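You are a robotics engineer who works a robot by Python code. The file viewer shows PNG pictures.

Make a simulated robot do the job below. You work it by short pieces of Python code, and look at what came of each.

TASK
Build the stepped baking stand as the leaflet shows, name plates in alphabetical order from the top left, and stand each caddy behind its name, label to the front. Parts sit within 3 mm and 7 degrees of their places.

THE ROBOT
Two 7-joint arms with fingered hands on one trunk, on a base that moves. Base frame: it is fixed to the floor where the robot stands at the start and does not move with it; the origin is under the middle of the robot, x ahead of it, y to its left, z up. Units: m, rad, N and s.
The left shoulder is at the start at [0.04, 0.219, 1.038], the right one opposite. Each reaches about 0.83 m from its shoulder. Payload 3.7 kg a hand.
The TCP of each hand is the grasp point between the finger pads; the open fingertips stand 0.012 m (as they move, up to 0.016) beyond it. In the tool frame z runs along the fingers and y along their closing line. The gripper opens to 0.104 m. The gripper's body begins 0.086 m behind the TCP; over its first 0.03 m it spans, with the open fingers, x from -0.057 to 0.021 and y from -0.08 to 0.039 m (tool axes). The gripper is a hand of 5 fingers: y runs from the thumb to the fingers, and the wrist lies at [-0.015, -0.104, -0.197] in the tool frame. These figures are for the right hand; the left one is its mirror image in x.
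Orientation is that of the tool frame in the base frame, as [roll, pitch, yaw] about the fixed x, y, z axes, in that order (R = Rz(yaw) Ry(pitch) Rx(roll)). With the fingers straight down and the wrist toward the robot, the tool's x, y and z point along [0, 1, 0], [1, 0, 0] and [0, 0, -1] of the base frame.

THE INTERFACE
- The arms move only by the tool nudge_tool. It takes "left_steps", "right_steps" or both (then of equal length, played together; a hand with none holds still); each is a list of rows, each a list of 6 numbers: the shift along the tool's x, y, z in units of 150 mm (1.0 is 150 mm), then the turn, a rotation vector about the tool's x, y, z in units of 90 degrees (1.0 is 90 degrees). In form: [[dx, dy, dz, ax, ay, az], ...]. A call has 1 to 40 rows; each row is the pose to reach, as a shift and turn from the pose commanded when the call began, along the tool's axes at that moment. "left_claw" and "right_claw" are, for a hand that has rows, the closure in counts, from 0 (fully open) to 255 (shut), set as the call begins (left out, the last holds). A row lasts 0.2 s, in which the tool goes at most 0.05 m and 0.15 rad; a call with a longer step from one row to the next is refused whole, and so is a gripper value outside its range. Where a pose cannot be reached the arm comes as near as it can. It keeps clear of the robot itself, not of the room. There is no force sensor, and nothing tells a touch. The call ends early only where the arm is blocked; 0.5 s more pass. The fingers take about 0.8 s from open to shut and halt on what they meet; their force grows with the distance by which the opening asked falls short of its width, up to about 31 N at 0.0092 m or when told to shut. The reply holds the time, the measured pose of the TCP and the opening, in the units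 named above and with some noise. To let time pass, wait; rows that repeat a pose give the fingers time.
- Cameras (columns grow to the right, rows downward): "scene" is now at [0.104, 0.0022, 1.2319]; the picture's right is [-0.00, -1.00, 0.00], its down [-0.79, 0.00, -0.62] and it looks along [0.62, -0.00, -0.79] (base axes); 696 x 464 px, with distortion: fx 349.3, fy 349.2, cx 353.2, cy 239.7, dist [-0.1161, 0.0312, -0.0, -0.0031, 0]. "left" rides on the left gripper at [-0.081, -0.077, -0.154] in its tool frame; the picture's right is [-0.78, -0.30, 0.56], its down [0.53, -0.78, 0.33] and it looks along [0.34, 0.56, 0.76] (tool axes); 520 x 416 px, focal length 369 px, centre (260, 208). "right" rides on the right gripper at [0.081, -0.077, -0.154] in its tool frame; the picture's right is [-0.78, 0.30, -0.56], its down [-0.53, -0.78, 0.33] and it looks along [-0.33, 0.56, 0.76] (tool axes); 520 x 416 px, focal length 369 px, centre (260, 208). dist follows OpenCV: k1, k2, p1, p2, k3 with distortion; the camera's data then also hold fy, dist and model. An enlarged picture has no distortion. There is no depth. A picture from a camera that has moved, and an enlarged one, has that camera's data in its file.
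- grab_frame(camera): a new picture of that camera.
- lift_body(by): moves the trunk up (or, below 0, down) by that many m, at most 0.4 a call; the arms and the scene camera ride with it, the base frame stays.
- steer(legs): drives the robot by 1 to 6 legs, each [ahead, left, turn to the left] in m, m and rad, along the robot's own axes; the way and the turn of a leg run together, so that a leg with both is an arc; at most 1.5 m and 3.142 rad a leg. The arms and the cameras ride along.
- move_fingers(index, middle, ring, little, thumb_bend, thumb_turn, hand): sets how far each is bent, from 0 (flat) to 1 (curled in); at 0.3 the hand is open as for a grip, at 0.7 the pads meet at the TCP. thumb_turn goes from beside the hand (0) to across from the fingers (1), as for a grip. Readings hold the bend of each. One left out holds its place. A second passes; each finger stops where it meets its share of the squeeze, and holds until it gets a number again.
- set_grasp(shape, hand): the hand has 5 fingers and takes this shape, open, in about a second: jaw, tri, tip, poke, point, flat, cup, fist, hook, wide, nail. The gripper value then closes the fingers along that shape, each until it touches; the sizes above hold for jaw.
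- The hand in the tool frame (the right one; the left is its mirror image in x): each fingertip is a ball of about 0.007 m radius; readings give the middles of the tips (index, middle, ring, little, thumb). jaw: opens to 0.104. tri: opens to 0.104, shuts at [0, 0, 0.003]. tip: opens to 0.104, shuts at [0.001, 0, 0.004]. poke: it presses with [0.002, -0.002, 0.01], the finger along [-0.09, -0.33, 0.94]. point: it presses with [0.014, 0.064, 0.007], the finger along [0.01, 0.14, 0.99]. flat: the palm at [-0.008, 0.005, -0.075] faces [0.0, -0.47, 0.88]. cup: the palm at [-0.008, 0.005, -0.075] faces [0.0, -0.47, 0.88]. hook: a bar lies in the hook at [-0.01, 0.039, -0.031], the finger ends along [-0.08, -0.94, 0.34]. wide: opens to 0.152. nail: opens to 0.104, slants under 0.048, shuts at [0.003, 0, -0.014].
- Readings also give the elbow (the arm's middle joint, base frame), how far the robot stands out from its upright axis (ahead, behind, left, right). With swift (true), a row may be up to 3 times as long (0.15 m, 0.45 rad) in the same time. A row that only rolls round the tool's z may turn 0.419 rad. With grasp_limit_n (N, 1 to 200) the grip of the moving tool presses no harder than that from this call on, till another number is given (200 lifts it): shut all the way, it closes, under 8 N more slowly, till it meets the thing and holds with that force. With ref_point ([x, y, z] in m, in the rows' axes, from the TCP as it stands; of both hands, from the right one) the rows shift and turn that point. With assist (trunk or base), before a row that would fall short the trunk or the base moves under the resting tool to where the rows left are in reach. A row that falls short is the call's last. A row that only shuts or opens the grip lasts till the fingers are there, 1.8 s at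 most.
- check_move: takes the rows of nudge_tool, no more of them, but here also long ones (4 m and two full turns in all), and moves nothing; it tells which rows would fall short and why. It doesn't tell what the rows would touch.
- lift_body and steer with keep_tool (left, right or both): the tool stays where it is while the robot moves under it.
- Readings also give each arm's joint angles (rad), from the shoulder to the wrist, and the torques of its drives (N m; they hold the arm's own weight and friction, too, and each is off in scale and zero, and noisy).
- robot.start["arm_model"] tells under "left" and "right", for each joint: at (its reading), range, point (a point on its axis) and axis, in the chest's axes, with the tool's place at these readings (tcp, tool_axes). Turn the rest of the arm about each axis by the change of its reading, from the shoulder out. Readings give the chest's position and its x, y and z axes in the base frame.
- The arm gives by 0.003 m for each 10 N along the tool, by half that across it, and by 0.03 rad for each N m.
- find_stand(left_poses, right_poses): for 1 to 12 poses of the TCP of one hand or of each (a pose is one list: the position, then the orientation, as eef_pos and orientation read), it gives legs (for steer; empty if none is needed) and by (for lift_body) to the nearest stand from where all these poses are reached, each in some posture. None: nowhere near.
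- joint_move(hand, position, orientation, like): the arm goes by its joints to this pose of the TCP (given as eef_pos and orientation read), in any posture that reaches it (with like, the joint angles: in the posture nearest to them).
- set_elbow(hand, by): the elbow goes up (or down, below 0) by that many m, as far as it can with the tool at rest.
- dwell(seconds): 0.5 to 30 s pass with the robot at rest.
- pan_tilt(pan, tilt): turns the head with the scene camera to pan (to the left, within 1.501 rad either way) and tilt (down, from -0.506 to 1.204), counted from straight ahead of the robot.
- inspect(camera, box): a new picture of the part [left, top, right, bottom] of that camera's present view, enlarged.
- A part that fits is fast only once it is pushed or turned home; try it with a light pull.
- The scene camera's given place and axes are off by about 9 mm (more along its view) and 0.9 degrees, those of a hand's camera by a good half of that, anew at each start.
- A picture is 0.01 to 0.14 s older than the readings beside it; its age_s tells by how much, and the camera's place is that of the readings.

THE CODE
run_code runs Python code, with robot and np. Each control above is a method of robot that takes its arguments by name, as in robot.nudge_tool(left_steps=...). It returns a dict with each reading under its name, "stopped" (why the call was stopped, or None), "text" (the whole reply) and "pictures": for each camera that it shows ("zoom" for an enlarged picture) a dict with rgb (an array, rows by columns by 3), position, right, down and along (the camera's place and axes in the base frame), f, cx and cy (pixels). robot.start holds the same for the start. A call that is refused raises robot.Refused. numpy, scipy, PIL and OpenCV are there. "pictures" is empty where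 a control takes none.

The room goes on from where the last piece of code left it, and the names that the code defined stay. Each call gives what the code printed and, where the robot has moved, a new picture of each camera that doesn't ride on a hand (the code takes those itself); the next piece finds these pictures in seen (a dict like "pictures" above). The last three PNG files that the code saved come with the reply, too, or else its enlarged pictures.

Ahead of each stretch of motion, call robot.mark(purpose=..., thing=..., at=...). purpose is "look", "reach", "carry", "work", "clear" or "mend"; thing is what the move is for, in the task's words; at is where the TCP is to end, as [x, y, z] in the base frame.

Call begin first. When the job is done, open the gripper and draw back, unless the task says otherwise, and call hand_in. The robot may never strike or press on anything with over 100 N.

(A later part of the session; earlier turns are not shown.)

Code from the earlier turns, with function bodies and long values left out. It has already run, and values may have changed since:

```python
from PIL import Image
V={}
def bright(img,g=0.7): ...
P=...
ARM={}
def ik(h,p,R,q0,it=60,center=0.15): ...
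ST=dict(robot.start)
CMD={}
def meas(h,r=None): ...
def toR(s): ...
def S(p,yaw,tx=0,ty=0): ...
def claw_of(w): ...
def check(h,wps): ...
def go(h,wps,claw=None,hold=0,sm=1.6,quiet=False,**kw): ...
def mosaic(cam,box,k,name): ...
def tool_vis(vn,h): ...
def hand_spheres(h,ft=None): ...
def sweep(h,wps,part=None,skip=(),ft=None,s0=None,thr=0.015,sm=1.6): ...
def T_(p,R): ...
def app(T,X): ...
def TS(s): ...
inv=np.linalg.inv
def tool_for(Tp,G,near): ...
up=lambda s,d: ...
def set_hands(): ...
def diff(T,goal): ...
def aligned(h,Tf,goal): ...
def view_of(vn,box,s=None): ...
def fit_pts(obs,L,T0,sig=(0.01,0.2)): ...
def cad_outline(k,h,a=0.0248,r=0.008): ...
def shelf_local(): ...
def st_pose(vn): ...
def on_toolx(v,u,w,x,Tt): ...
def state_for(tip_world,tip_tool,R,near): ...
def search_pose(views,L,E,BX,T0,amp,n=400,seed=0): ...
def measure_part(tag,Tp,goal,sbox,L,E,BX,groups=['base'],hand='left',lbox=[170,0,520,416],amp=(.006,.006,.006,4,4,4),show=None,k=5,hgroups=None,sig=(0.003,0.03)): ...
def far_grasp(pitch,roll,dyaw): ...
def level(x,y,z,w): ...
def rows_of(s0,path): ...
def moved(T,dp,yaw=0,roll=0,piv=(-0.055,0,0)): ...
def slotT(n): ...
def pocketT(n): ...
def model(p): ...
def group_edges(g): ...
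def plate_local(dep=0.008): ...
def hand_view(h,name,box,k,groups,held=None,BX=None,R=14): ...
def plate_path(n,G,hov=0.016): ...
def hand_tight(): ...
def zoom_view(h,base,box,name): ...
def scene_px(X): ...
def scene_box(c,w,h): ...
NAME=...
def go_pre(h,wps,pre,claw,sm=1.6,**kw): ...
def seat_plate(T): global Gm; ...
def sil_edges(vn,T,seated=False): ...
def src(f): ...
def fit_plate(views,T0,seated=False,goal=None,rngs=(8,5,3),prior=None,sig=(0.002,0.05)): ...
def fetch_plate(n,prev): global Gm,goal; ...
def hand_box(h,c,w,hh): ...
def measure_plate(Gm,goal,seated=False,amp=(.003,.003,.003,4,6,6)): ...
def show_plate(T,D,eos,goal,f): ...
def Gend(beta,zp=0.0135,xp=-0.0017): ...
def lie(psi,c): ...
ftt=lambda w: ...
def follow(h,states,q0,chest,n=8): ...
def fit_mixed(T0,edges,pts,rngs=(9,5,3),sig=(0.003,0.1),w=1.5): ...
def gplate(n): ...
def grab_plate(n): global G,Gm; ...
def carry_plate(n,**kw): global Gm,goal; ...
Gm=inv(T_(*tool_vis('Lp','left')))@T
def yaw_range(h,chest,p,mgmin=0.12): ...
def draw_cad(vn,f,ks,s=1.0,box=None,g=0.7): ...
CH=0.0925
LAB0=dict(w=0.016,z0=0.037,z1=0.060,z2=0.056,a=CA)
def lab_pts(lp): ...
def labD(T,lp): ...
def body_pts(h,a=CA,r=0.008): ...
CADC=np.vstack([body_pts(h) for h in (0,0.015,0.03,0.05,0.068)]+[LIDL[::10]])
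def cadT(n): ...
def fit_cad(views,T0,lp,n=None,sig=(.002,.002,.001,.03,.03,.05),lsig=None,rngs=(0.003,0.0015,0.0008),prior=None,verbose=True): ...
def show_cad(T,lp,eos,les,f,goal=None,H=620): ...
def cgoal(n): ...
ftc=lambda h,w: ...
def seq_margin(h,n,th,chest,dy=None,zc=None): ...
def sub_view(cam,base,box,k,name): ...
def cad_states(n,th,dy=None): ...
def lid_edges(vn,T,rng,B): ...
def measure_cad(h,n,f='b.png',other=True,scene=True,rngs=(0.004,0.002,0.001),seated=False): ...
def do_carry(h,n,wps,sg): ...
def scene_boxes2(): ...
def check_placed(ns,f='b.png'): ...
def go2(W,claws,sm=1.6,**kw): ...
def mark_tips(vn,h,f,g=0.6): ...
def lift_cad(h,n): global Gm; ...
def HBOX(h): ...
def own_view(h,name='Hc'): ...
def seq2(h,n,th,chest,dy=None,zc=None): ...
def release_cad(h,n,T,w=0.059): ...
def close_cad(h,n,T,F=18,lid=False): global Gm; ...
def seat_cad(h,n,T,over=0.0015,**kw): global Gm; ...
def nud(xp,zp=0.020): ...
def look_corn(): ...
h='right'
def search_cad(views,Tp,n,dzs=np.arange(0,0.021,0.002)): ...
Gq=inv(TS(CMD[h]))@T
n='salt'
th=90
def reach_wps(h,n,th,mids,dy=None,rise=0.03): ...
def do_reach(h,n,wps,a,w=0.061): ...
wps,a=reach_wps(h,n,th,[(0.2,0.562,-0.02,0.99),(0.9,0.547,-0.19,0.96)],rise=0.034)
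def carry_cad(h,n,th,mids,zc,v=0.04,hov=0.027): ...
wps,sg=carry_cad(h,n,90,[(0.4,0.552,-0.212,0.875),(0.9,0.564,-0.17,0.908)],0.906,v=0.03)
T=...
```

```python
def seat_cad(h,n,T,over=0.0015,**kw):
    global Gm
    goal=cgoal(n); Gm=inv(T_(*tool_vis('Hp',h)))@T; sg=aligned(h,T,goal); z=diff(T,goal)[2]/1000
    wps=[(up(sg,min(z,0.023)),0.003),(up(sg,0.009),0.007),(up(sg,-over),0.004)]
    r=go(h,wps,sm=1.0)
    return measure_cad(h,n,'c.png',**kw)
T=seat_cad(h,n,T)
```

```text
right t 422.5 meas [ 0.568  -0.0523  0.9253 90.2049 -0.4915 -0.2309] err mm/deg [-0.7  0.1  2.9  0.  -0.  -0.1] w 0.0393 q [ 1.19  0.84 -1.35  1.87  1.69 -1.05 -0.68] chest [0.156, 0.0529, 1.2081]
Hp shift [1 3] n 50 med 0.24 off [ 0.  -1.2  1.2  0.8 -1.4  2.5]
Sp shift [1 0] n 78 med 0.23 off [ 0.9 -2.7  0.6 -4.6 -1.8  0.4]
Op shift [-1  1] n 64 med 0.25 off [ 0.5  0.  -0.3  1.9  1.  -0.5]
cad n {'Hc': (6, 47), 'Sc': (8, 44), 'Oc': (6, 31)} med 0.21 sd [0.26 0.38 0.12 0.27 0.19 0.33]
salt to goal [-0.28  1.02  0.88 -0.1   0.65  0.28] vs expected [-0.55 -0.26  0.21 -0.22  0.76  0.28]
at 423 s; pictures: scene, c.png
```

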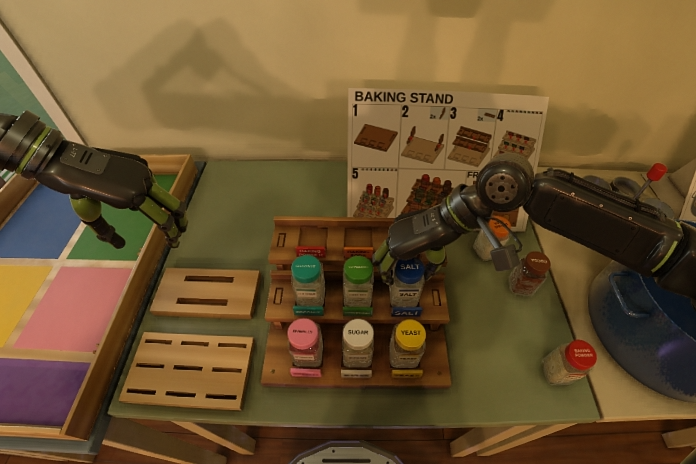

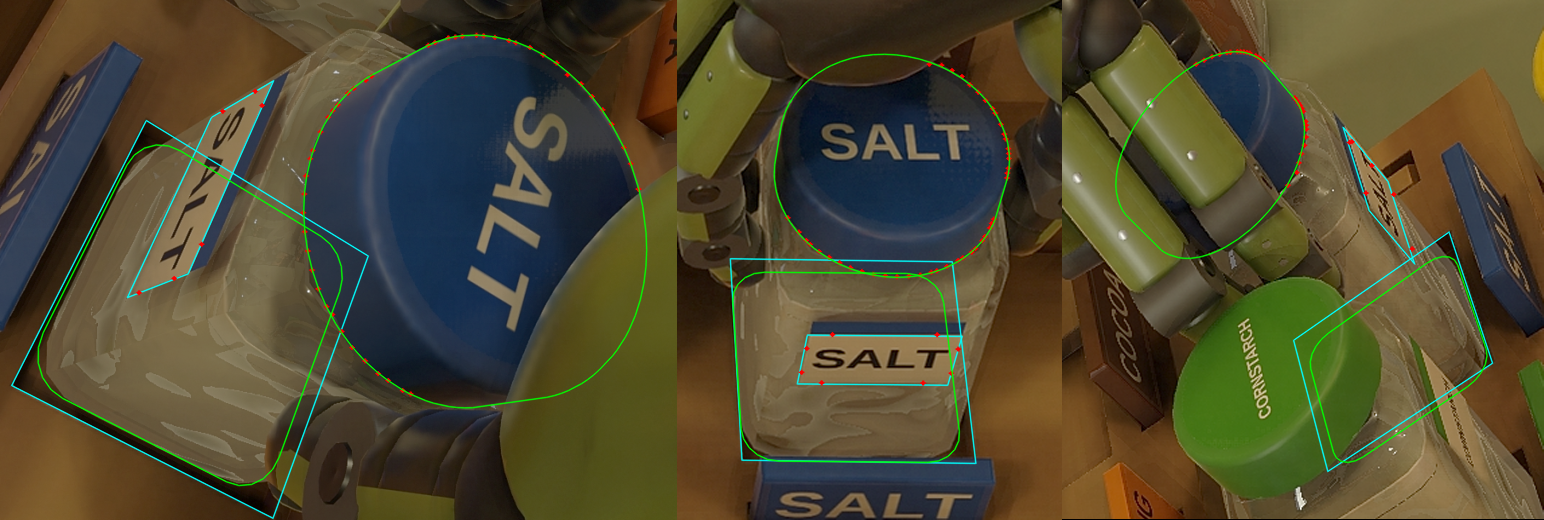

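```python
release_cad('right','salt',T,w=0.058)
n='powder'; th=90
wps,a=reach_wps(h,n,th,[(0.2,0.555,-0.10,0.99),(0.9,0.455,-0.305,0.95)],rise=0.052); a[0]+=0.001
sweep(h,wps,ft=ftc(h,0.061),thr=0.015,skip=('lid'+n,))
# the pot's own outline, to be sure of the wrist's room
set_hands(); mosaic('scene',[540,170,696,420],3,'Sq'); Image.fromarray(bright(V['Sq']['rgb'],0.7)).save('a.png')
for i in range(6): P[f'Sq_{i}']=0.
hs=hand_spheres(h,ftc(h,0.061)); X=hs[:,:3]@toR(a).T+a[:3]; print(np.c_[X,hs[:,3]][X[:,1]-hs[:,3]<-0.40].round(3))
```

```text
right t 424.0 meas [ 0.5664 -0.0509  0.9275 90.2049 -0.4915 -0.2309] err mm/deg [-2.3  1.5  2.1  0.  -0.  -0.1] w 0.0588 q [ 1.19  0.84 -1.35  1.87  1.69 -1.05 -0.68] chest [0.1559, 0.053, 1.208]
hand 17 rows: {'csalt': (np.float64(4.2), 0.0), 'ccornstarch': (np.float64(7.3), 0.0), 'cpowder': (np.float64(4.5), 17.0), 'pot': (np.float64(-3.3), 17.0), 'lidsalt': (np.float64(6.7), 1.3), 'lidcornstarch': (np.float64(7.6), 0.0)}
[[ 0.441 -0.377  0.97   0.024]
 [ 0.438 -0.394  0.975  0.018]
 [ 0.459 -0.394  0.975  0.018]
 [ 0.48  -0.394  0.975  0.018]
 [ 0.456 -0.372  0.99   0.038]
 [ 0.456 -0.388  1.008  0.04 ]
 [ 0.456 -0.404  1.026  0.041]
 [ 0.456 -0.42   1.044  0.043]
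 [ 0.456 -0.436  1.062  0.045]
 [ 0.36  -0.408  1.019  0.03 ]]
at 424 s; pictures: scene, a.png
```

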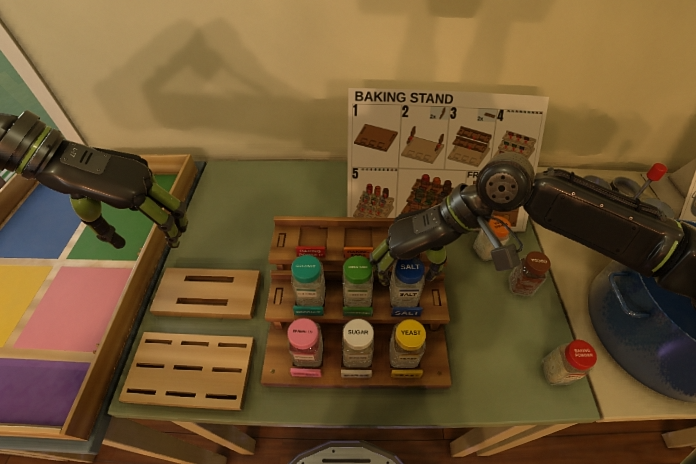

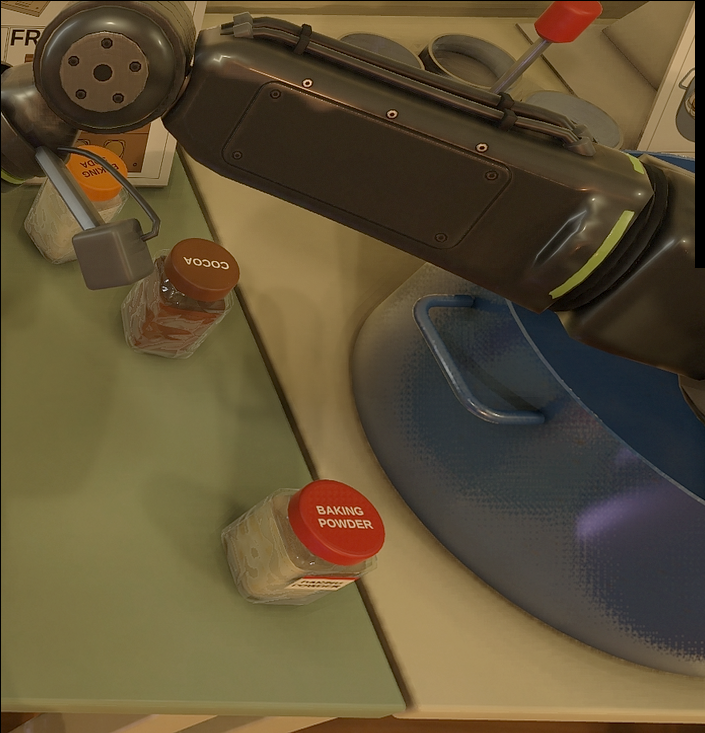

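```python
T=do_reach(h,n,wps,a)
check_placed(['cornstarch','salt'],'c.png')
if T is not None and np.linalg.norm(app(inv(T_(*meas(h)))@T,[0,0,CH])[:2])<0.005:
    T=close_cad(h,n,T,F=24); T=lift_cad(h,n)
    wps,sg=carry_cad(h,n,90,[(0.1,0.46,-0.315,0.875),(0.6,0.57,-0.225,0.95),(1.0,0.655,-0.11,0.962),(1.0,0.657,0.06,0.96)],0.955,v=0.034)
```

```text
right t 427.8 meas [ 0.439  -0.3315  0.865  89.6792 -0.3211 -0.1128] err mm/deg [-2.7  0.6  0.2 -0.  -0.3 -0.1] w 0.0618 q [ 0.9   1.62 -1.41  1.85  2.19 -1.02 -1.68] chest [0.1557, 0.0516, 1.2044]
cad n {'Hc': (8, 53)} med 0.26 sd [0.13 0.16 0.28 0.   0.   0.23]
[-0.97  0.52  1.05  0.    0.   -1.26] lid in tool [-0.0007 -0.0003 -0.0273]
Sp shift [1 0] n 94 med 0.32 off [ 0.2 -1.7  0.2 -2.8 -0.6  0.2]
cornstarch placed [-0.9  -0.09  0.11 -0.01  0.25 -0.21] 8 72
salt placed [ 0.61  0.55  0.11 -0.11  0.33  1.04] 8 72
yaw off -1.26
right t 429.8 meas [ 0.4396 -0.3324  0.8649 89.6792 -0.3211 -0.1128] err mm/deg [-2.1 -0.3  0.1 -0.  -0.3 -0.1] w 0.0407 q [ 0.9   1.62 -1.4   1.85  2.19 -1.02 -1.68] chest [0.1557, 0.0517, 1.2044]
[[0.0073, 0.0285, 0.0041], [-0.0089, 0.0295, 0.0038], [0.0004, -0.0304, 0.0035]]
cad n {'Hc': (8, 46)} med 0.17 sd [0.27 0.6  0.35 0.34 0.17 0.33]
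shift on closing [-0.41 -0.66 -0.2   0.27  0.34 -0.14]
lid in tool [-0.0003 -0.0004 -0.0272]
right t 431.1 meas [ 0.4394 -0.3314  0.8806 89.6792 -0.3211 -0.1128] err mm/deg [-2.3  0.7  1.8 -0.  -0.3 -0.1] w 0.0398 q [ 0.92  1.64 -1.38  1.87  2.19 -1.05 -1.66] chest [0.1558, 0.0514, 1.2044]
[[0.0073, 0.0285, 0.0041], [-0.0089, 0.0295, 0.0038], [0.0004, -0.0304, 0.0035]]
cad n {'Hc': (8, 43)} med 0.14 sd [0.28 0.61 0.4  0.33 0.16 0.32]
shift in hand on lifting [ 0.02  0.1  -0.28  0.19  0.2   0.34]
lid in tool [-0.0006 -0.0006 -0.0269]
hand 26 rows: {'pot': (np.float64(5.2), 0.0)}
part 26 rows: {'shT0': (np.float64(-5.5), 26.0), 'shT1': (np.float64(4.2), 23.0), 'setpowder0': (np.float64(12.2), 22.3)}
at 431 s; pictures: scene, c.png, a.png, b.png
```

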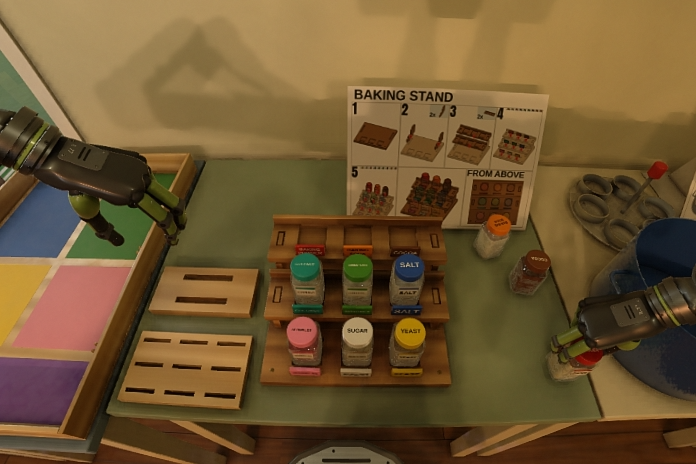

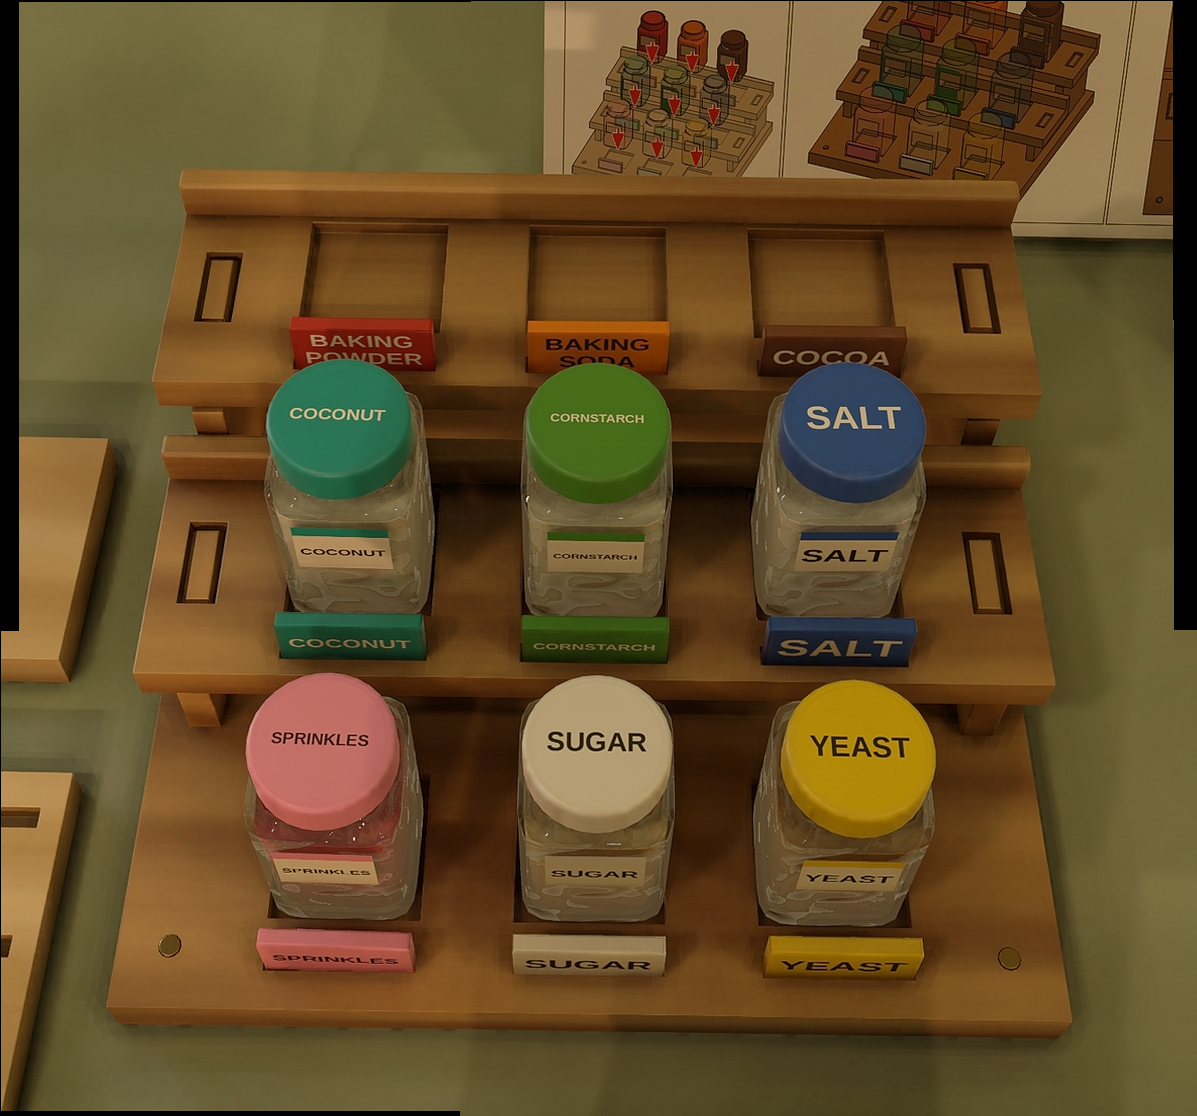

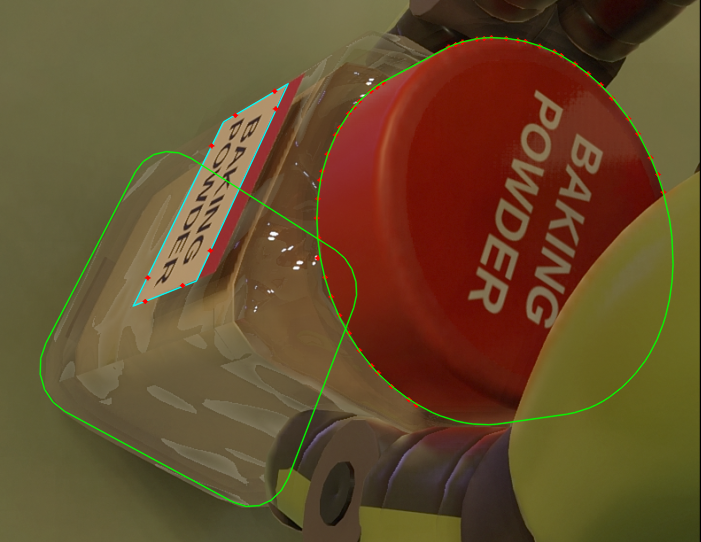

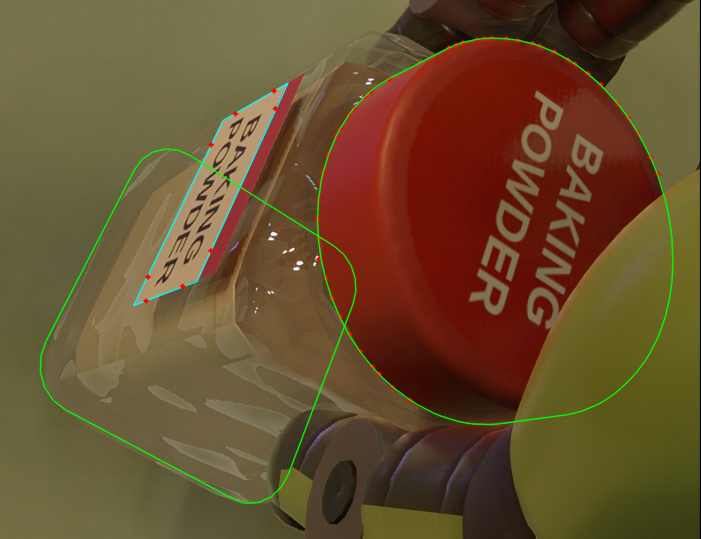

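```python
if do_carry(h,n,wps,sg): T=measure_cad(h,n)
```

```text
right t 436.7 meas [ 0.6585  0.1139  0.9963 90.1469 -0.319  -0.5738] err mm/deg [-2.5 -0.1  2.7 -0.4  0.1 -0. ] w 0.0397 q [ 1.42  0.27 -1.38  1.32  1.73 -1.13 -0.61] chest [0.1577, 0.0546, 1.2075]
[[0.0073, 0.0285, 0.0041], [-0.0089, 0.0295, 0.0038], [0.0004, -0.0304, 0.0035]]
Hp shift [1 1] n 24 med 0.17 off [-0.4 -0.1  1.7  0.1 -2.   0.5]
Sp shift [1 0] n 88 med 0.24 off [ 0.9 -1.2  0.1 -2.1 -1.8  0.6]
Op shift [-1  1] n 66 med 0.27 off [ 0.1  1.1 -0.7  3.1  1.2 -0.9]
cad n {'Hc': (8, 46), 'Sc': (8, 72), 'Oc': (0, 11)} med 0.22 sd [0.26 0.45 0.13 0.3  0.19 0.34]
powder to goal [-0.89 -0.35 26.47  0.12  0.5  -0.47] vs expected [-0.33 -0.82  0.29 -0.28  0.3  -0.1 ]
at 437 s; pictures: scene, b.png
```

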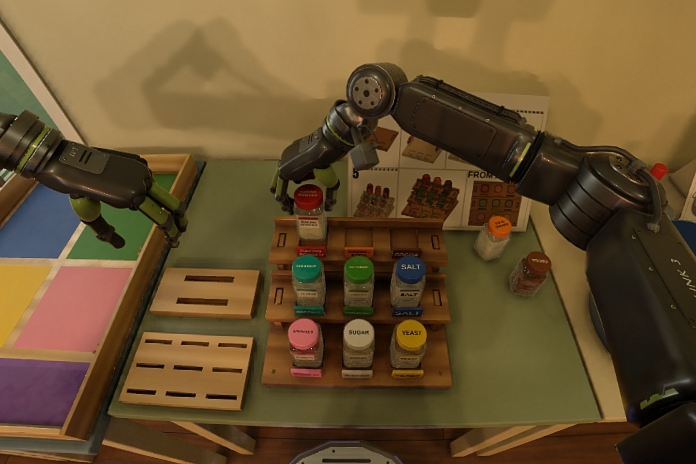

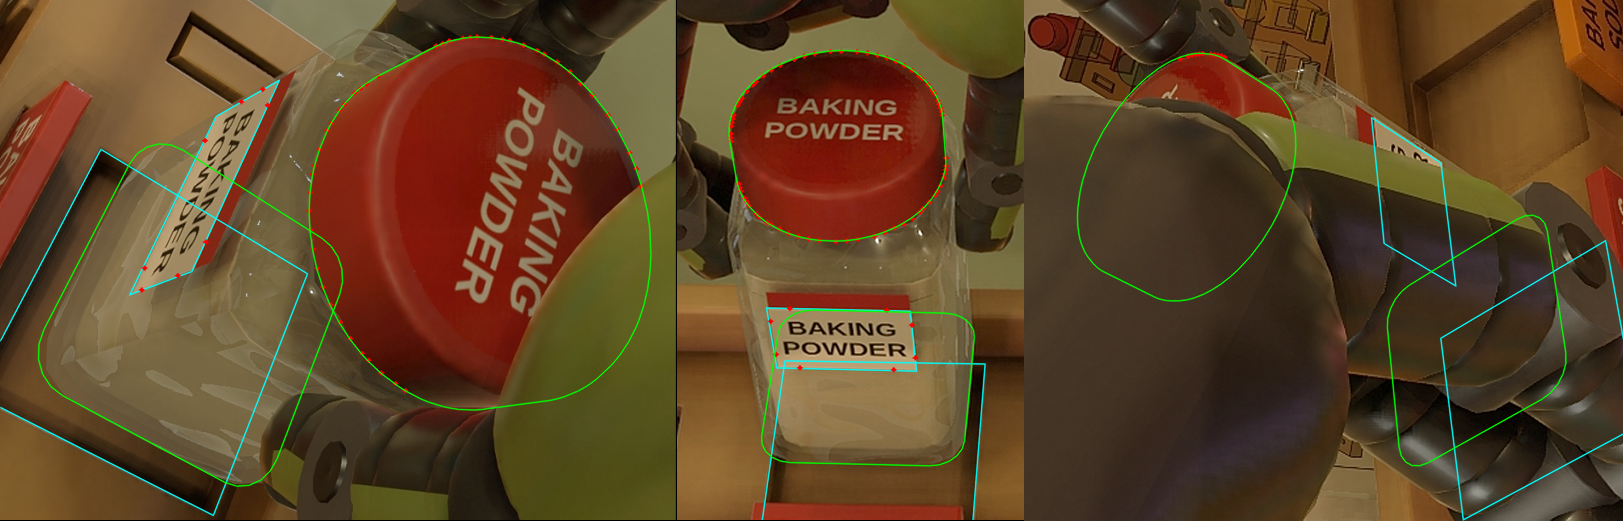

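```python
T=seat_cad(h,n,T,other=False)
chest=np.array(ST['chest position']); q=np.array(ST['right_joint angles'])
def sim(sts,q):
    out=[]
    for u,v in zip(sts[:-1],sts[1:]):
        N=max(1,int(np.ceil(max(np.linalg.norm((v-u)[:3])/0.05,abs(v[3]-u[3])/15))));w=(9,0)
        for t in np.linspace(0,1,N+1)[1:]:
            s=u*(1-t)+v*t;q,e,mg=ik('right',s[:3]-chest,toR(s),q,it=14,center=0.1);mg=mg if e<1.5e-3 else -1
            w=min(w,(round(float(mg),2),int(np.argmin(np.minimum(q-ARM['right']['rng'][:,0],ARM['right']['rng'][:,1]-q)))+1))
        out.append(w)
    print(out); return q
a,b=cad_states('soda',90,-163); q1=sim([CMD[h],up(CMD[h],0.055),S([0.69,-0.15,1.0],-30),up(a,0.062),a,up(a,0.04),S([0.685,-0.2,1.02],0),up(b,0.05),b,up(b,0.055)],q)
for th_,dy in ((90,-189),(0,171),(-90,171)):
    a2,b2=cad_states('cocoa',th_,dy); m1=(up(b,0.055)*0.3+a2*0.7); m1[2]=1.0; m2=a2*0.5+b2*0.5; m2[:3]=[0.64,-0.22,1.01]
    print(th_,a2[3]); sim([up(b,0.055),m1,up(a2,0.062),a2,up(a2,0.04),m2,up(b2,0.05),b2,up(b2,0.055)],q1)
```

```text
right t 438.4 meas [ 0.6594  0.1143  0.9692 90.9482 -0.2451 -1.0928] err mm/deg [-2.  -0.2  3.5 -0.1  0.3 -0. ] w 0.0398 q [ 1.38  0.26 -1.39  1.3   1.71 -1.1  -0.65] chest [0.1563, 0.0535, 1.2076]
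Hp shift [0 2] n 28 med 0.36 off [ 0.1  0.2  0.3  2.4 -1.4 -3.4]
Sp shift [1 0] n 82 med 0.3 off [ 0.3 -1.3  0.3 -2.3 -0.7  0.5]
cad n {'Hc': (8, 44), 'Sc': (8, 72)} med 0.23 sd [0.22 0.44 0.18 0.29 0.16 0.3 ]
powder to goal [0.77 0.35 0.53 0.28 0.28 1.23] vs expected [-0.02  0.64 -0.29  0.05  0.41  0.67]
[(0.64, 2), (0.37, 6), (0.25, 6), (0.31, 6), (0.3, 6), (0.37, 6), (0.62, 4), (0.83, 6), (0.76, 6)]
90 -99.02000000000001
[(0.22, 6), (0.08, 6), (0.15, 6), (0.14, 6), (0.19, 6), (0.46, 4), (0.8, 6), (0.72, 6)]
0 170.98
[(0.05, 6), (0.01, 6), (0.08, 6), (0.07, 6), (0.09, 6), (0.51, 4), (0.54, 4), (0.54, 4)]
-90 80.97999999999999
[(0.65, 6), (0.66, 6), (0.71, 6), (0.69, 6), (0.43, 4), (-1.0, 6), (0.11, 6), (0.15, 6)]
at 438 s; pictures: scene, c.png
```

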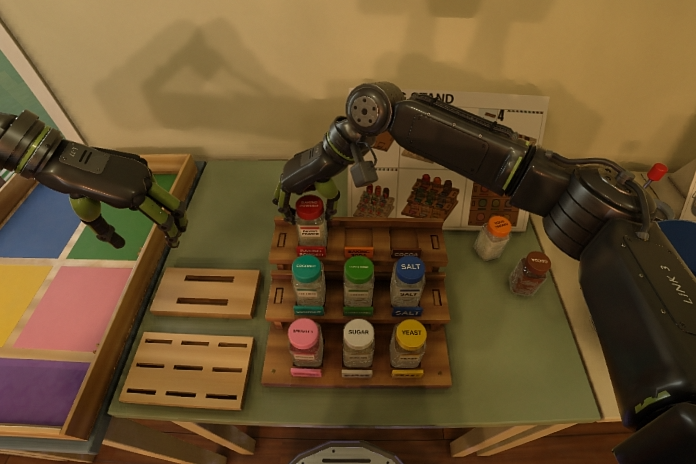

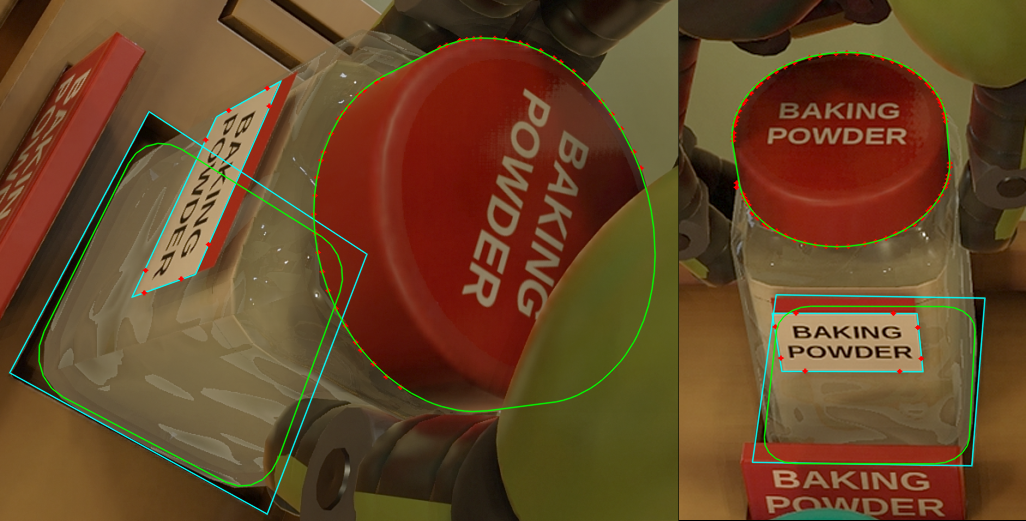

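```python
n='soda'; th=90
wps,a=reach_wps(h,n,th,[(0.15,0.665,0.06,1.035),(0.75,0.695,-0.19,0.995)],dy=-163,rise=0.052); a[0]+=0.001
sweep(h,wps,ft=ftc(h,0.061),thr=0.02,skip=('lid'+n,'cpowder')); t=check(h,wps); print(t[:40])
if t.startswith('every'):
    release_cad('right','powder',T,w=0.058)
    sweep(h,wps,ft=ftc(h,0.061),thr=0.02,skip=('lid'+n,))
    T=do_reach(h,n,wps,a)
    check_placed(['powder'],'c.png')
    if T is not None and np.linalg.norm(app(inv(T_(*meas(h)))@T,[0,0,CH])[:2])<0.005:
        T=close_cad(h,n,T,F=24); T=lift_cad(h,n)
        wps,sg=carry_cad(h,n,90,[(0.15,0.705,-0.25,0.88),(0.5,0.68,-0.205,0.952),(0.85,0.659,-0.10,0.962),(1.0,0.657,-0.02,0.958)],0.955,v=0.034)
```

```text
hand 30 rows: {'csoda': (np.float64(4.2), 30.0)}
every row is in reach
right fingertips a
right t 439.9 meas [ 0.6589  0.1135  0.9704 91.0044 -0.3585 -1.0951] err mm/deg [-2.5 -1.   1.7 -0.   0.2 -0. ] w 0.059 q [ 1.38  0.26 -1.39  1.3   1.71 -1.11 -0.65] chest [0.1567, 0.0537, 1.2075]
hand 30 rows: {'csoda': (np.float64(4.2), 30.0), 'cpowder': (np.float64(4.4), 0.0), 'lidpowder': (np.float64(6.9), 1.3)}
right t 447.0 meas [  0.7114  -0.258    0.8679 -73.0404  -0.104    0.0282] err mm/deg [-1.8  0.3  2.4 -0.1 -0.1  0. ] w 0.0601 q [ 1.29  0.66 -1.58  1.4   0.81 -1.66  2.08] chest [0.1575, 0.0527, 1.2069]
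cad n {'Hc': (6, 53)} med 0.15 sd [0.12 0.15 0.27 0.   0.   0.22]
[-2.47  0.31  1.33  0.   -0.    0.47] lid in tool [-0.0016 -0.0005 -0.0254]
Sp shift [1 0] n 90 med 0.29 off [ 0.6 -0.9  0.2 -1.6 -1.2  0.7]
powder placed [ 1.46 -0.21 -0.5  -0.09  0.38  0.78] 8 71
yaw off 0.52
right t 448.8 meas [  0.7113  -0.2578   0.8676 -73.0404  -0.039    0.048 ] err mm/deg [-1.9  0.5  2.1 -0.1 -0.   0. ] w 0.0405 q [ 1.29  0.66 -1.58  1.4   0.81 -1.66  2.08] chest [0.1575, 0.0527, 1.2069]
[[0.0088, 0.0293, 0.004], [-0.0084, 0.0289, 0.0045], [0.0003, -0.0301, 0.0034]]
cad n {'Hc': (6, 45)} med 0.13 sd [0.27 0.75 0.36 0.43 0.17 0.44]
shift on closing [ 0.6  -0.12 -0.08 -0.07 -0.27  0.17]
lid in tool [-0.0014 -0.0002 -0.0256]
right t 450.0 meas [  0.7106  -0.259    0.8819 -73.0404  -0.039    0.048 ] err mm/deg [-2.6 -0.7  2.4 -0.1 -0.   0. ] w 0.0404 q [ 1.31  0.68 -1.57  1.43  0.82 -1.69  2.07] chest [0.1578, 0.0525, 1.2068]
[[0.0088, 0.0293, 0.004], [-0.0084, 0.0289, 0.0045], [0.0003, -0.0301, 0.0034]]
cad n {'Hc': (2, 44)} med 0.09 sd [1.02 1.23 0.62 0.63 0.59 0.77]
shift in hand on lifting [ 0.06  0.42 -0.08  0.18 -0.14 -0.84]
lid in tool [-0.0015 -0.0004 -0.0255]
hand 29 rows: {'cpowder': (np.float64(12.5), 29.0), 'lidpowder': (np.float64(12.8), 29.0)}
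part 29 rows: {'shT0': (np.float64(-5.5), 29.0), 'shT1': (np.float64(4.2), 26.0), 'setsoda0': (np.float64(12.2), 27.0)}
at 450 s; pictures: scene, c.png, a.png, b.png
```

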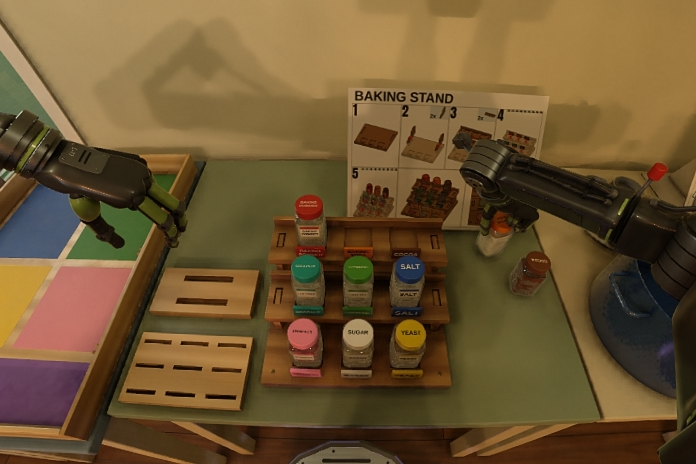

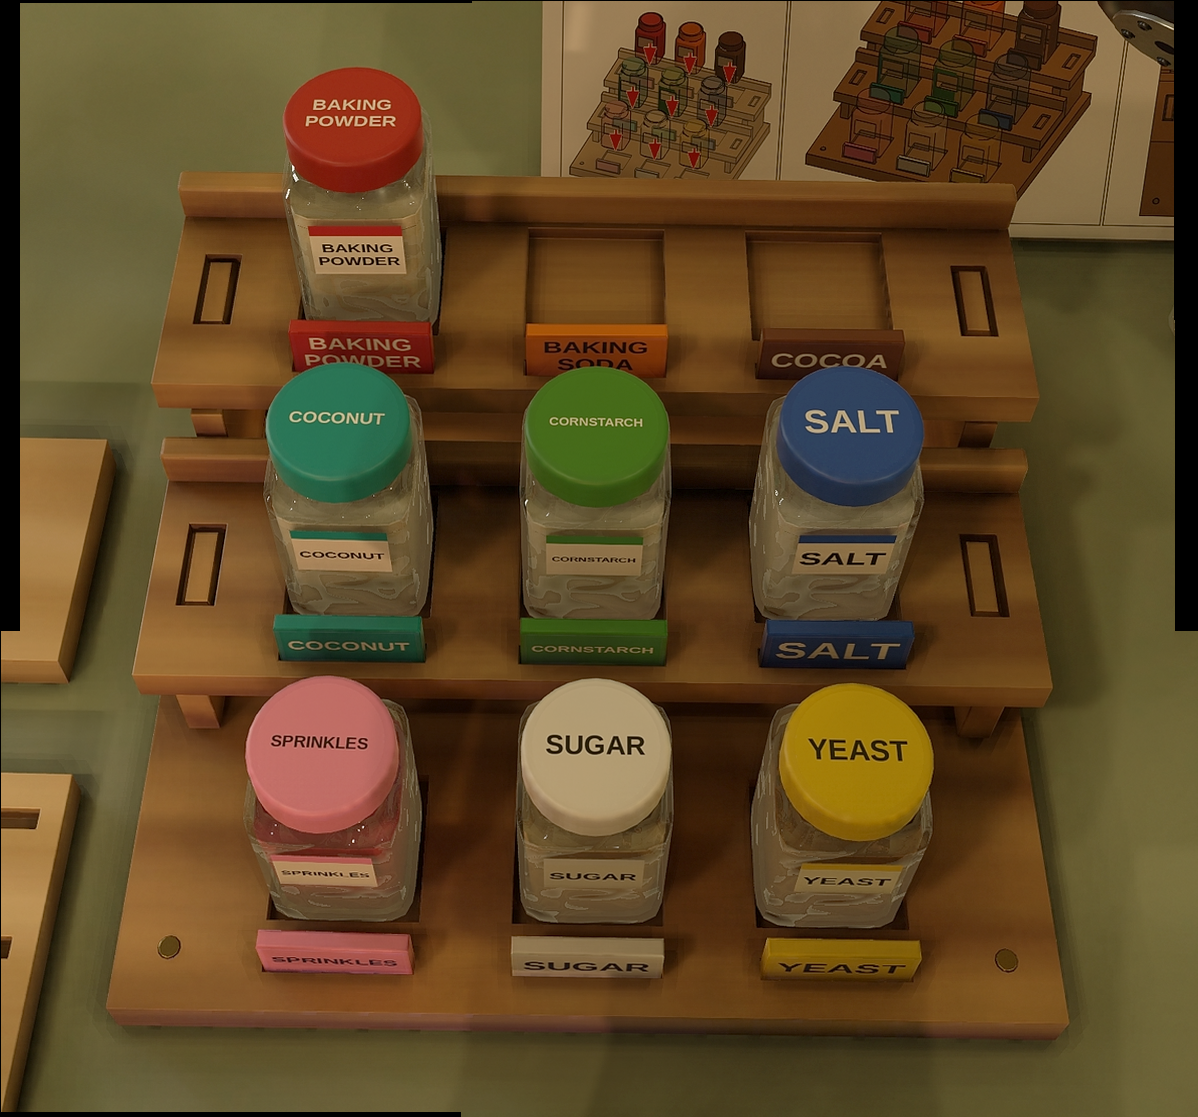

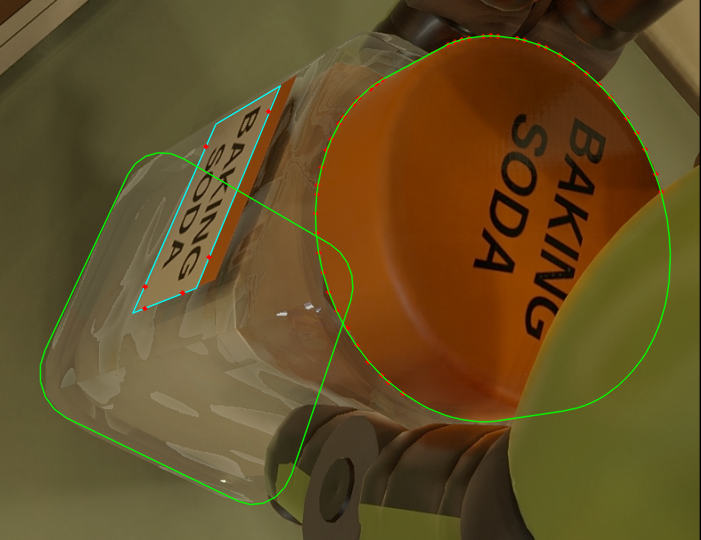

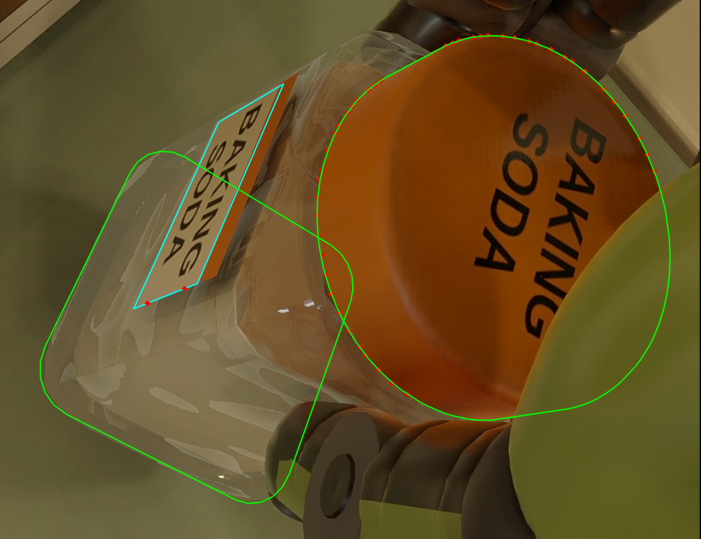

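```python
if do_carry(h,n,wps,sg): T=measure_cad(h,n)
```

```text
right t 455.9 meas [ 0.6524  0.0319  0.9952 89.3924 -0.154  -0.5141] err mm/deg [-1.9  0.9  0.8 -0.3 -0.1 -0.1] w 0.0397 q [ 1.46  0.51 -1.44  1.48  1.84 -1.11 -0.68] chest [0.157, 0.0538, 1.2062]
[[0.0085, 0.0277, 0.0045], [-0.0084, 0.0289, 0.0045], [0.0003, -0.0301, 0.0034]]
Hp shift [ 0 -1] n 34 med 0.35 off [-0.3  0.9 -0.3  3.2  1.  -3.1]
Sp shift [1 0] n 88 med 0.21 off [ 1.  -0.8  0.1 -1.4 -1.7  0.7]
Op shift [-2  2] n 60 med 0.23 off [ 0.1  0.8  0.1  3.8  2.5 -0.2]
cad n {'Hc': (8, 44), 'Sc': (8, 59), 'Oc': (8, 37)} med 0.28 sd [0.27 0.42 0.12 0.29 0.19 0.34]
soda to goal [-5.02  0.17 25.22 -0.26  0.47  0.97] vs expected [-0.65 -0.45 -0.18 -0.22  0.59  0.99]
at 456 s; pictures: scene, b.png
```

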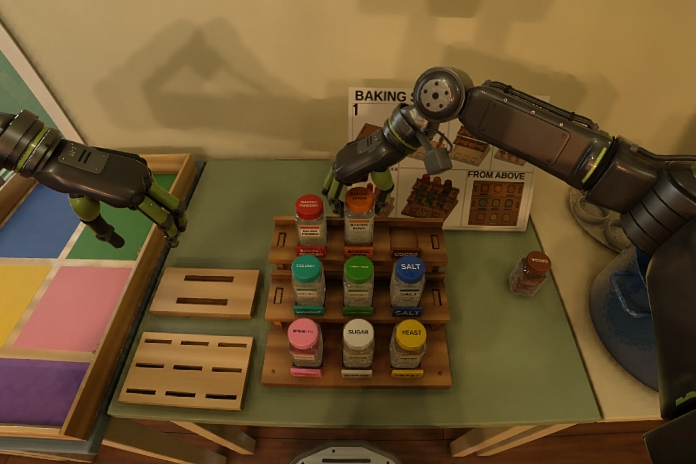

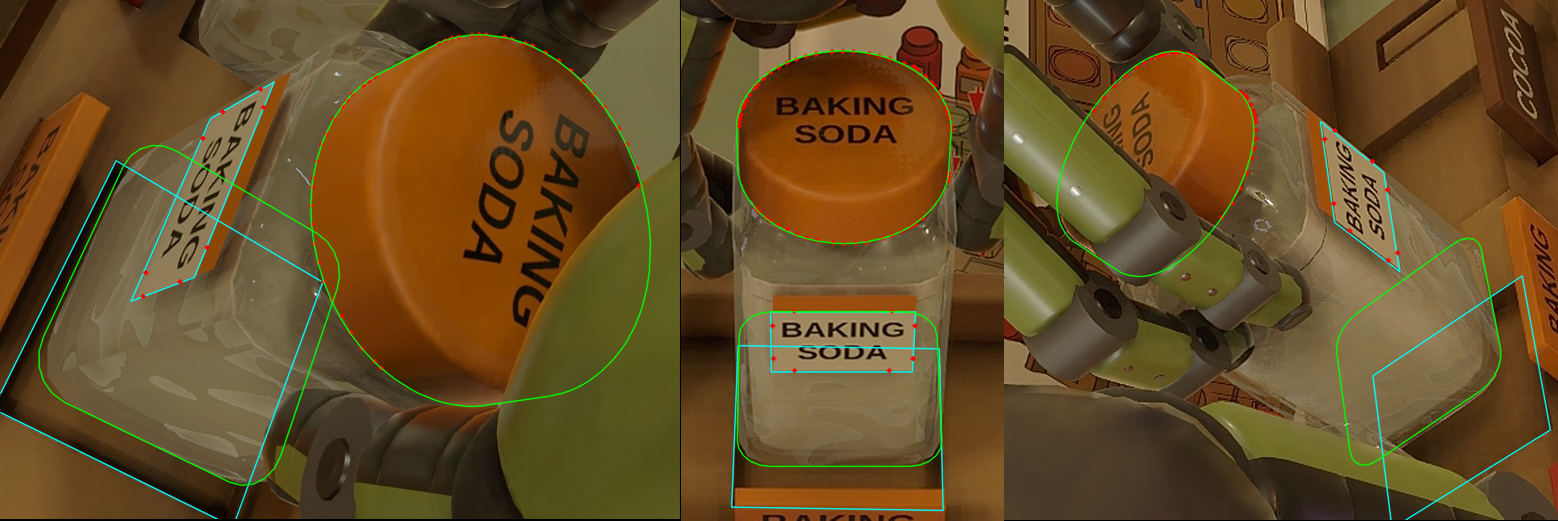

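```python
T[0,3]+=0.0005
T=seat_cad(h,n,T)
```

```text
right t 457.6 meas [ 0.657   0.0317  0.9715 88.6506  0.3001 -0.8667] err mm/deg [-1.3  1.2  3.8 -0.1  0.1  0. ] w 0.0397 q [ 1.43  0.51 -1.47  1.47  1.83 -1.05 -0.7 ] chest [0.1569, 0.0532, 1.2045]
Hp shift [1 1] n 32 med 0.17 off [-1.3 -0.4  0.6 -0.2  3.  -0.6]
Sp shift [1 0] n 88 med 0.22 off [ 0.8 -0.8  0.2 -1.4 -1.4  0.9]
Op shift [-2  1] n 60 med 0.29 off [ 0.5  0.9  0.1  4.   1.7 -0. ]
cad n {'Hc': (8, 45), 'Sc': (8, 59), 'Oc': (8, 36)} med 0.28 sd [0.26 0.4  0.13 0.28 0.19 0.32]
soda to goal [-0.62  1.14  0.86  0.01  0.33  0.34] vs expected [-0.53 -0.05  0.15 -0.15  0.28  0.36]
at 458 s; pictures: scene, c.png
```

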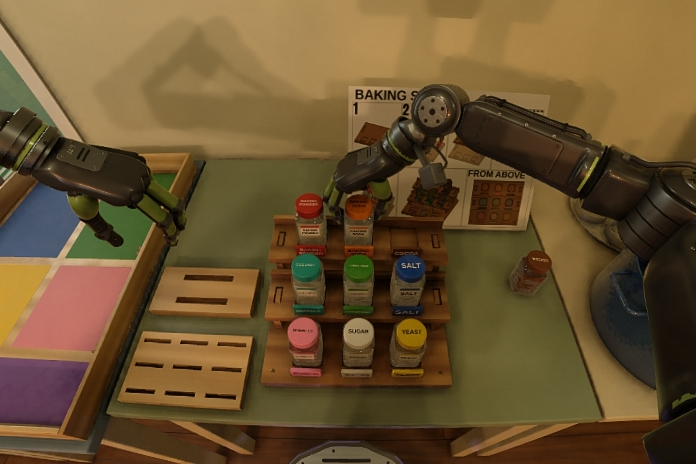

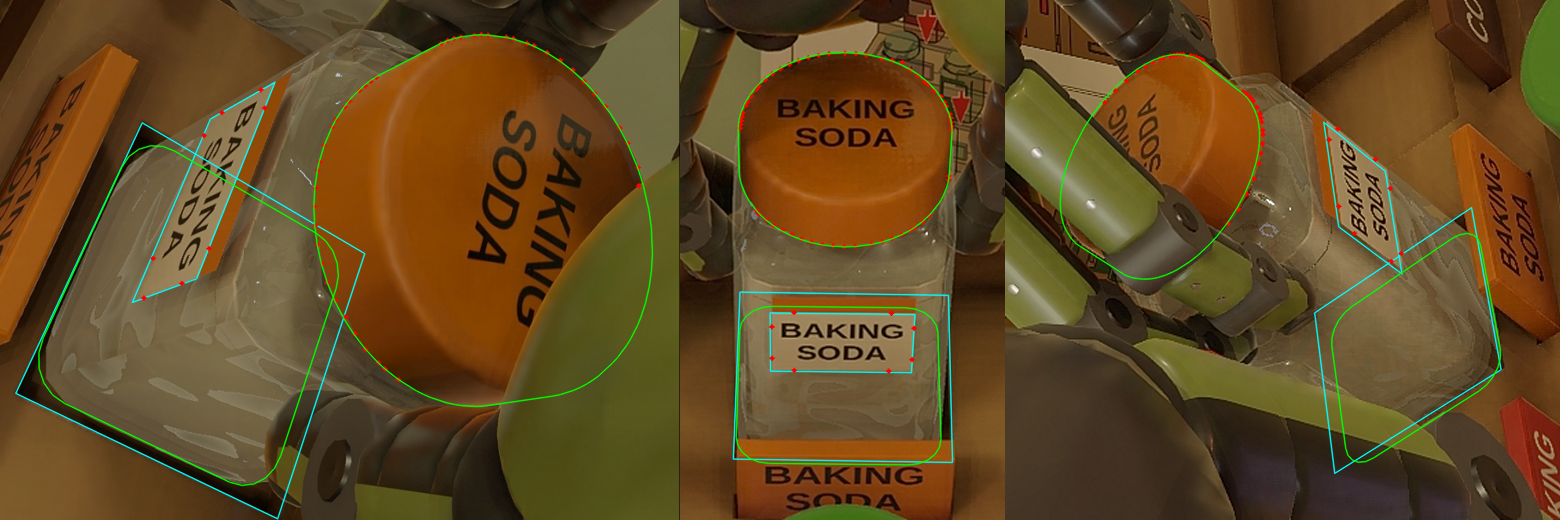

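```python
n='cocoa'; th=90
wps,a=reach_wps(h,n,th,[(0.12,0.657,-0.03,1.035),(0.7,0.63,-0.25,0.985)],dy=-189,rise=0.052); a[0]+=0.001
wps[-3][0][3]+=12; wps[-2][0][3]+=3
sweep(h,wps,ft=ftc(h,0.061),thr=0.02,skip=('lid'+n,'csoda')); t=check(h,wps); print(t[:400])
if t.startswith('every'):
    release_cad('right','soda',T,w=0.058)
    sweep(h,wps,ft=ftc(h,0.061),thr=0.02,skip=('lid'+n,))
    T=do_reach(h,n,wps,a); print(ST['right_elbow'])
    check_placed(['powder','soda'],'c.png')
    if T is not None and np.linalg.norm(app(inv(T_(*meas(h)))@T,[0,0,CH])[:2])<0.005:
        T=close_cad(h,n,T,F=24); T=lift_cad(h,n)
        wps,sg=carry_cad(h,n,90,[(0.2,0.625,-0.305,0.865),(0.6,0.645,-0.23,0.948),(1.0,0.656,-0.13,0.96)],0.955,v=0.034)
```

```text
hand 32 rows: {'ccocoa': (np.float64(4.6), 30.7), 'cpowder': (np.float64(8.0), 0.0), 'lidpowder': (np.float64(7.8), 0.0)}
every row is in reach
right fingertips at the last pose, as now bent (base frame): [[0.626, -0.342, 0.862], [0.608, -0.34, 0.862], [0.597, -0.304, 0.931], [0.586, -0.302, 0.937], [0.625, -0.283, 0.863]]
right t 459.1 meas [ 0.6568  0.0303  0.9716 88.6506  0.3001 -0.8667] err mm/deg [-1.5 -0.2  0.9 -0.1  0.1  0. ] w 0.0582 q [ 1.43  0.51 -1.47  1.47  1.83 -1.05 -0.7 ] chest [0.157, 0.0532, 1.2045]
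hand 32 rows: {'csoda': (np.float64(3.7), 0.0), 'ccocoa': (np.float64(4.6), 30.7), 'cpowder': (np.float64(8.4), 0.0), 'lidsoda': (np.float64(6.2), 1.7), 'lidpowder': (np.float64(8.2), 0.0)}
right t 465.9 meas [  0.6213  -0.3129   0.8646 -99.2816  -0.1754   0.2028] err mm/deg [-2.  -0.  -0.1 -0.3 -0.2  0.2] w 0.0603 q [ 1.28  0.85 -1.62  1.6   0.99 -1.84  2.51] chest [0.1554, 0.0523, 1.2078]
cad n {'Hc': (8, 53)} med 0.27 sd [0.13 0.16 0.27 0.   0.   0.24]
[-2.47 -0.2   1.27 -0.   -0.   -0.12] lid in tool [-0.0015  0.0005 -0.0278]
[0.4098, -0.3895, 1.143]
Sp shift [1 0] n 86 med 0.27 off [ 0.9 -0.7  0.2 -1.1 -1.6  0.8]
powder placed [ 1.67 -0.07 -0.57 -0.14  0.25  0.5 ] 8 71
soda placed [ 0.6   0.63 -0.3  -0.13  0.29  0.27] 8 72
yaw off 0.14
right t 467.6 meas [  0.6213  -0.313    0.8649 -99.2818  -0.0623   0.1844] err mm/deg [-2.  -0.1  0.2 -0.3 -0.1  0.2] w 0.0398 q [ 1.28  0.85 -1.62  1.6   0.99 -1.84  2.51] chest [0.1554, 0.0522, 1.2078]
[[0.0083, 0.0287, 0.0036], [-0.0089, 0.0282, 0.0045], [-0.0003, -0.0306, 0.0028]]
cad n {'Hc': (8, 44)} med 0.34 sd [0.29 0.59 0.41 0.33 0.18 0.33]
shift on closing [ 0.18  0.16 -0.4  -0.23 -0.29  0.38]
lid in tool [-0.0019 -0.0001 -0.0271]
right t 468.7 meas [  0.6225  -0.3125   0.8807 -99.2819  -0.0808   0.0713] err mm/deg [-0.8  0.4  2.  -0.3 -0.1  0.1] w 0.0398 q [ 1.3   0.86 -1.61  1.62  1.   -1.87  2.5 ] chest [0.1556, 0.0521, 1.2078]
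[[0.0083, 0.0287, 0.0036], [-0.0089, 0.0282, 0.0045], [-0.0003, -0.0306, 0.0028]]
cad n {'Hc': (8, 44)} med 0.32 sd [0.28 0.58 0.43 0.33 0.17 0.33]
shift in hand on lifting [ 0.27 -0.16 -0.13 -0.22 -0.4  -0.58]
lid in tool [-0.0023 -0.0003 -0.027 ]
hand 34 rows: {'csoda': (np.float64(13.7), 34.0), 'lidsoda': (np.float64(14.4), 34.0)}
part 34 rows: {'shT0': (np.float64(-5.5), 34.0), 'shT1': (np.float64(4.2), 31.0), 'setcocoa0': (np.float64(12.2), 30.3)}
at 469 s; pictures: scene, c.png, a.png, b.png
```

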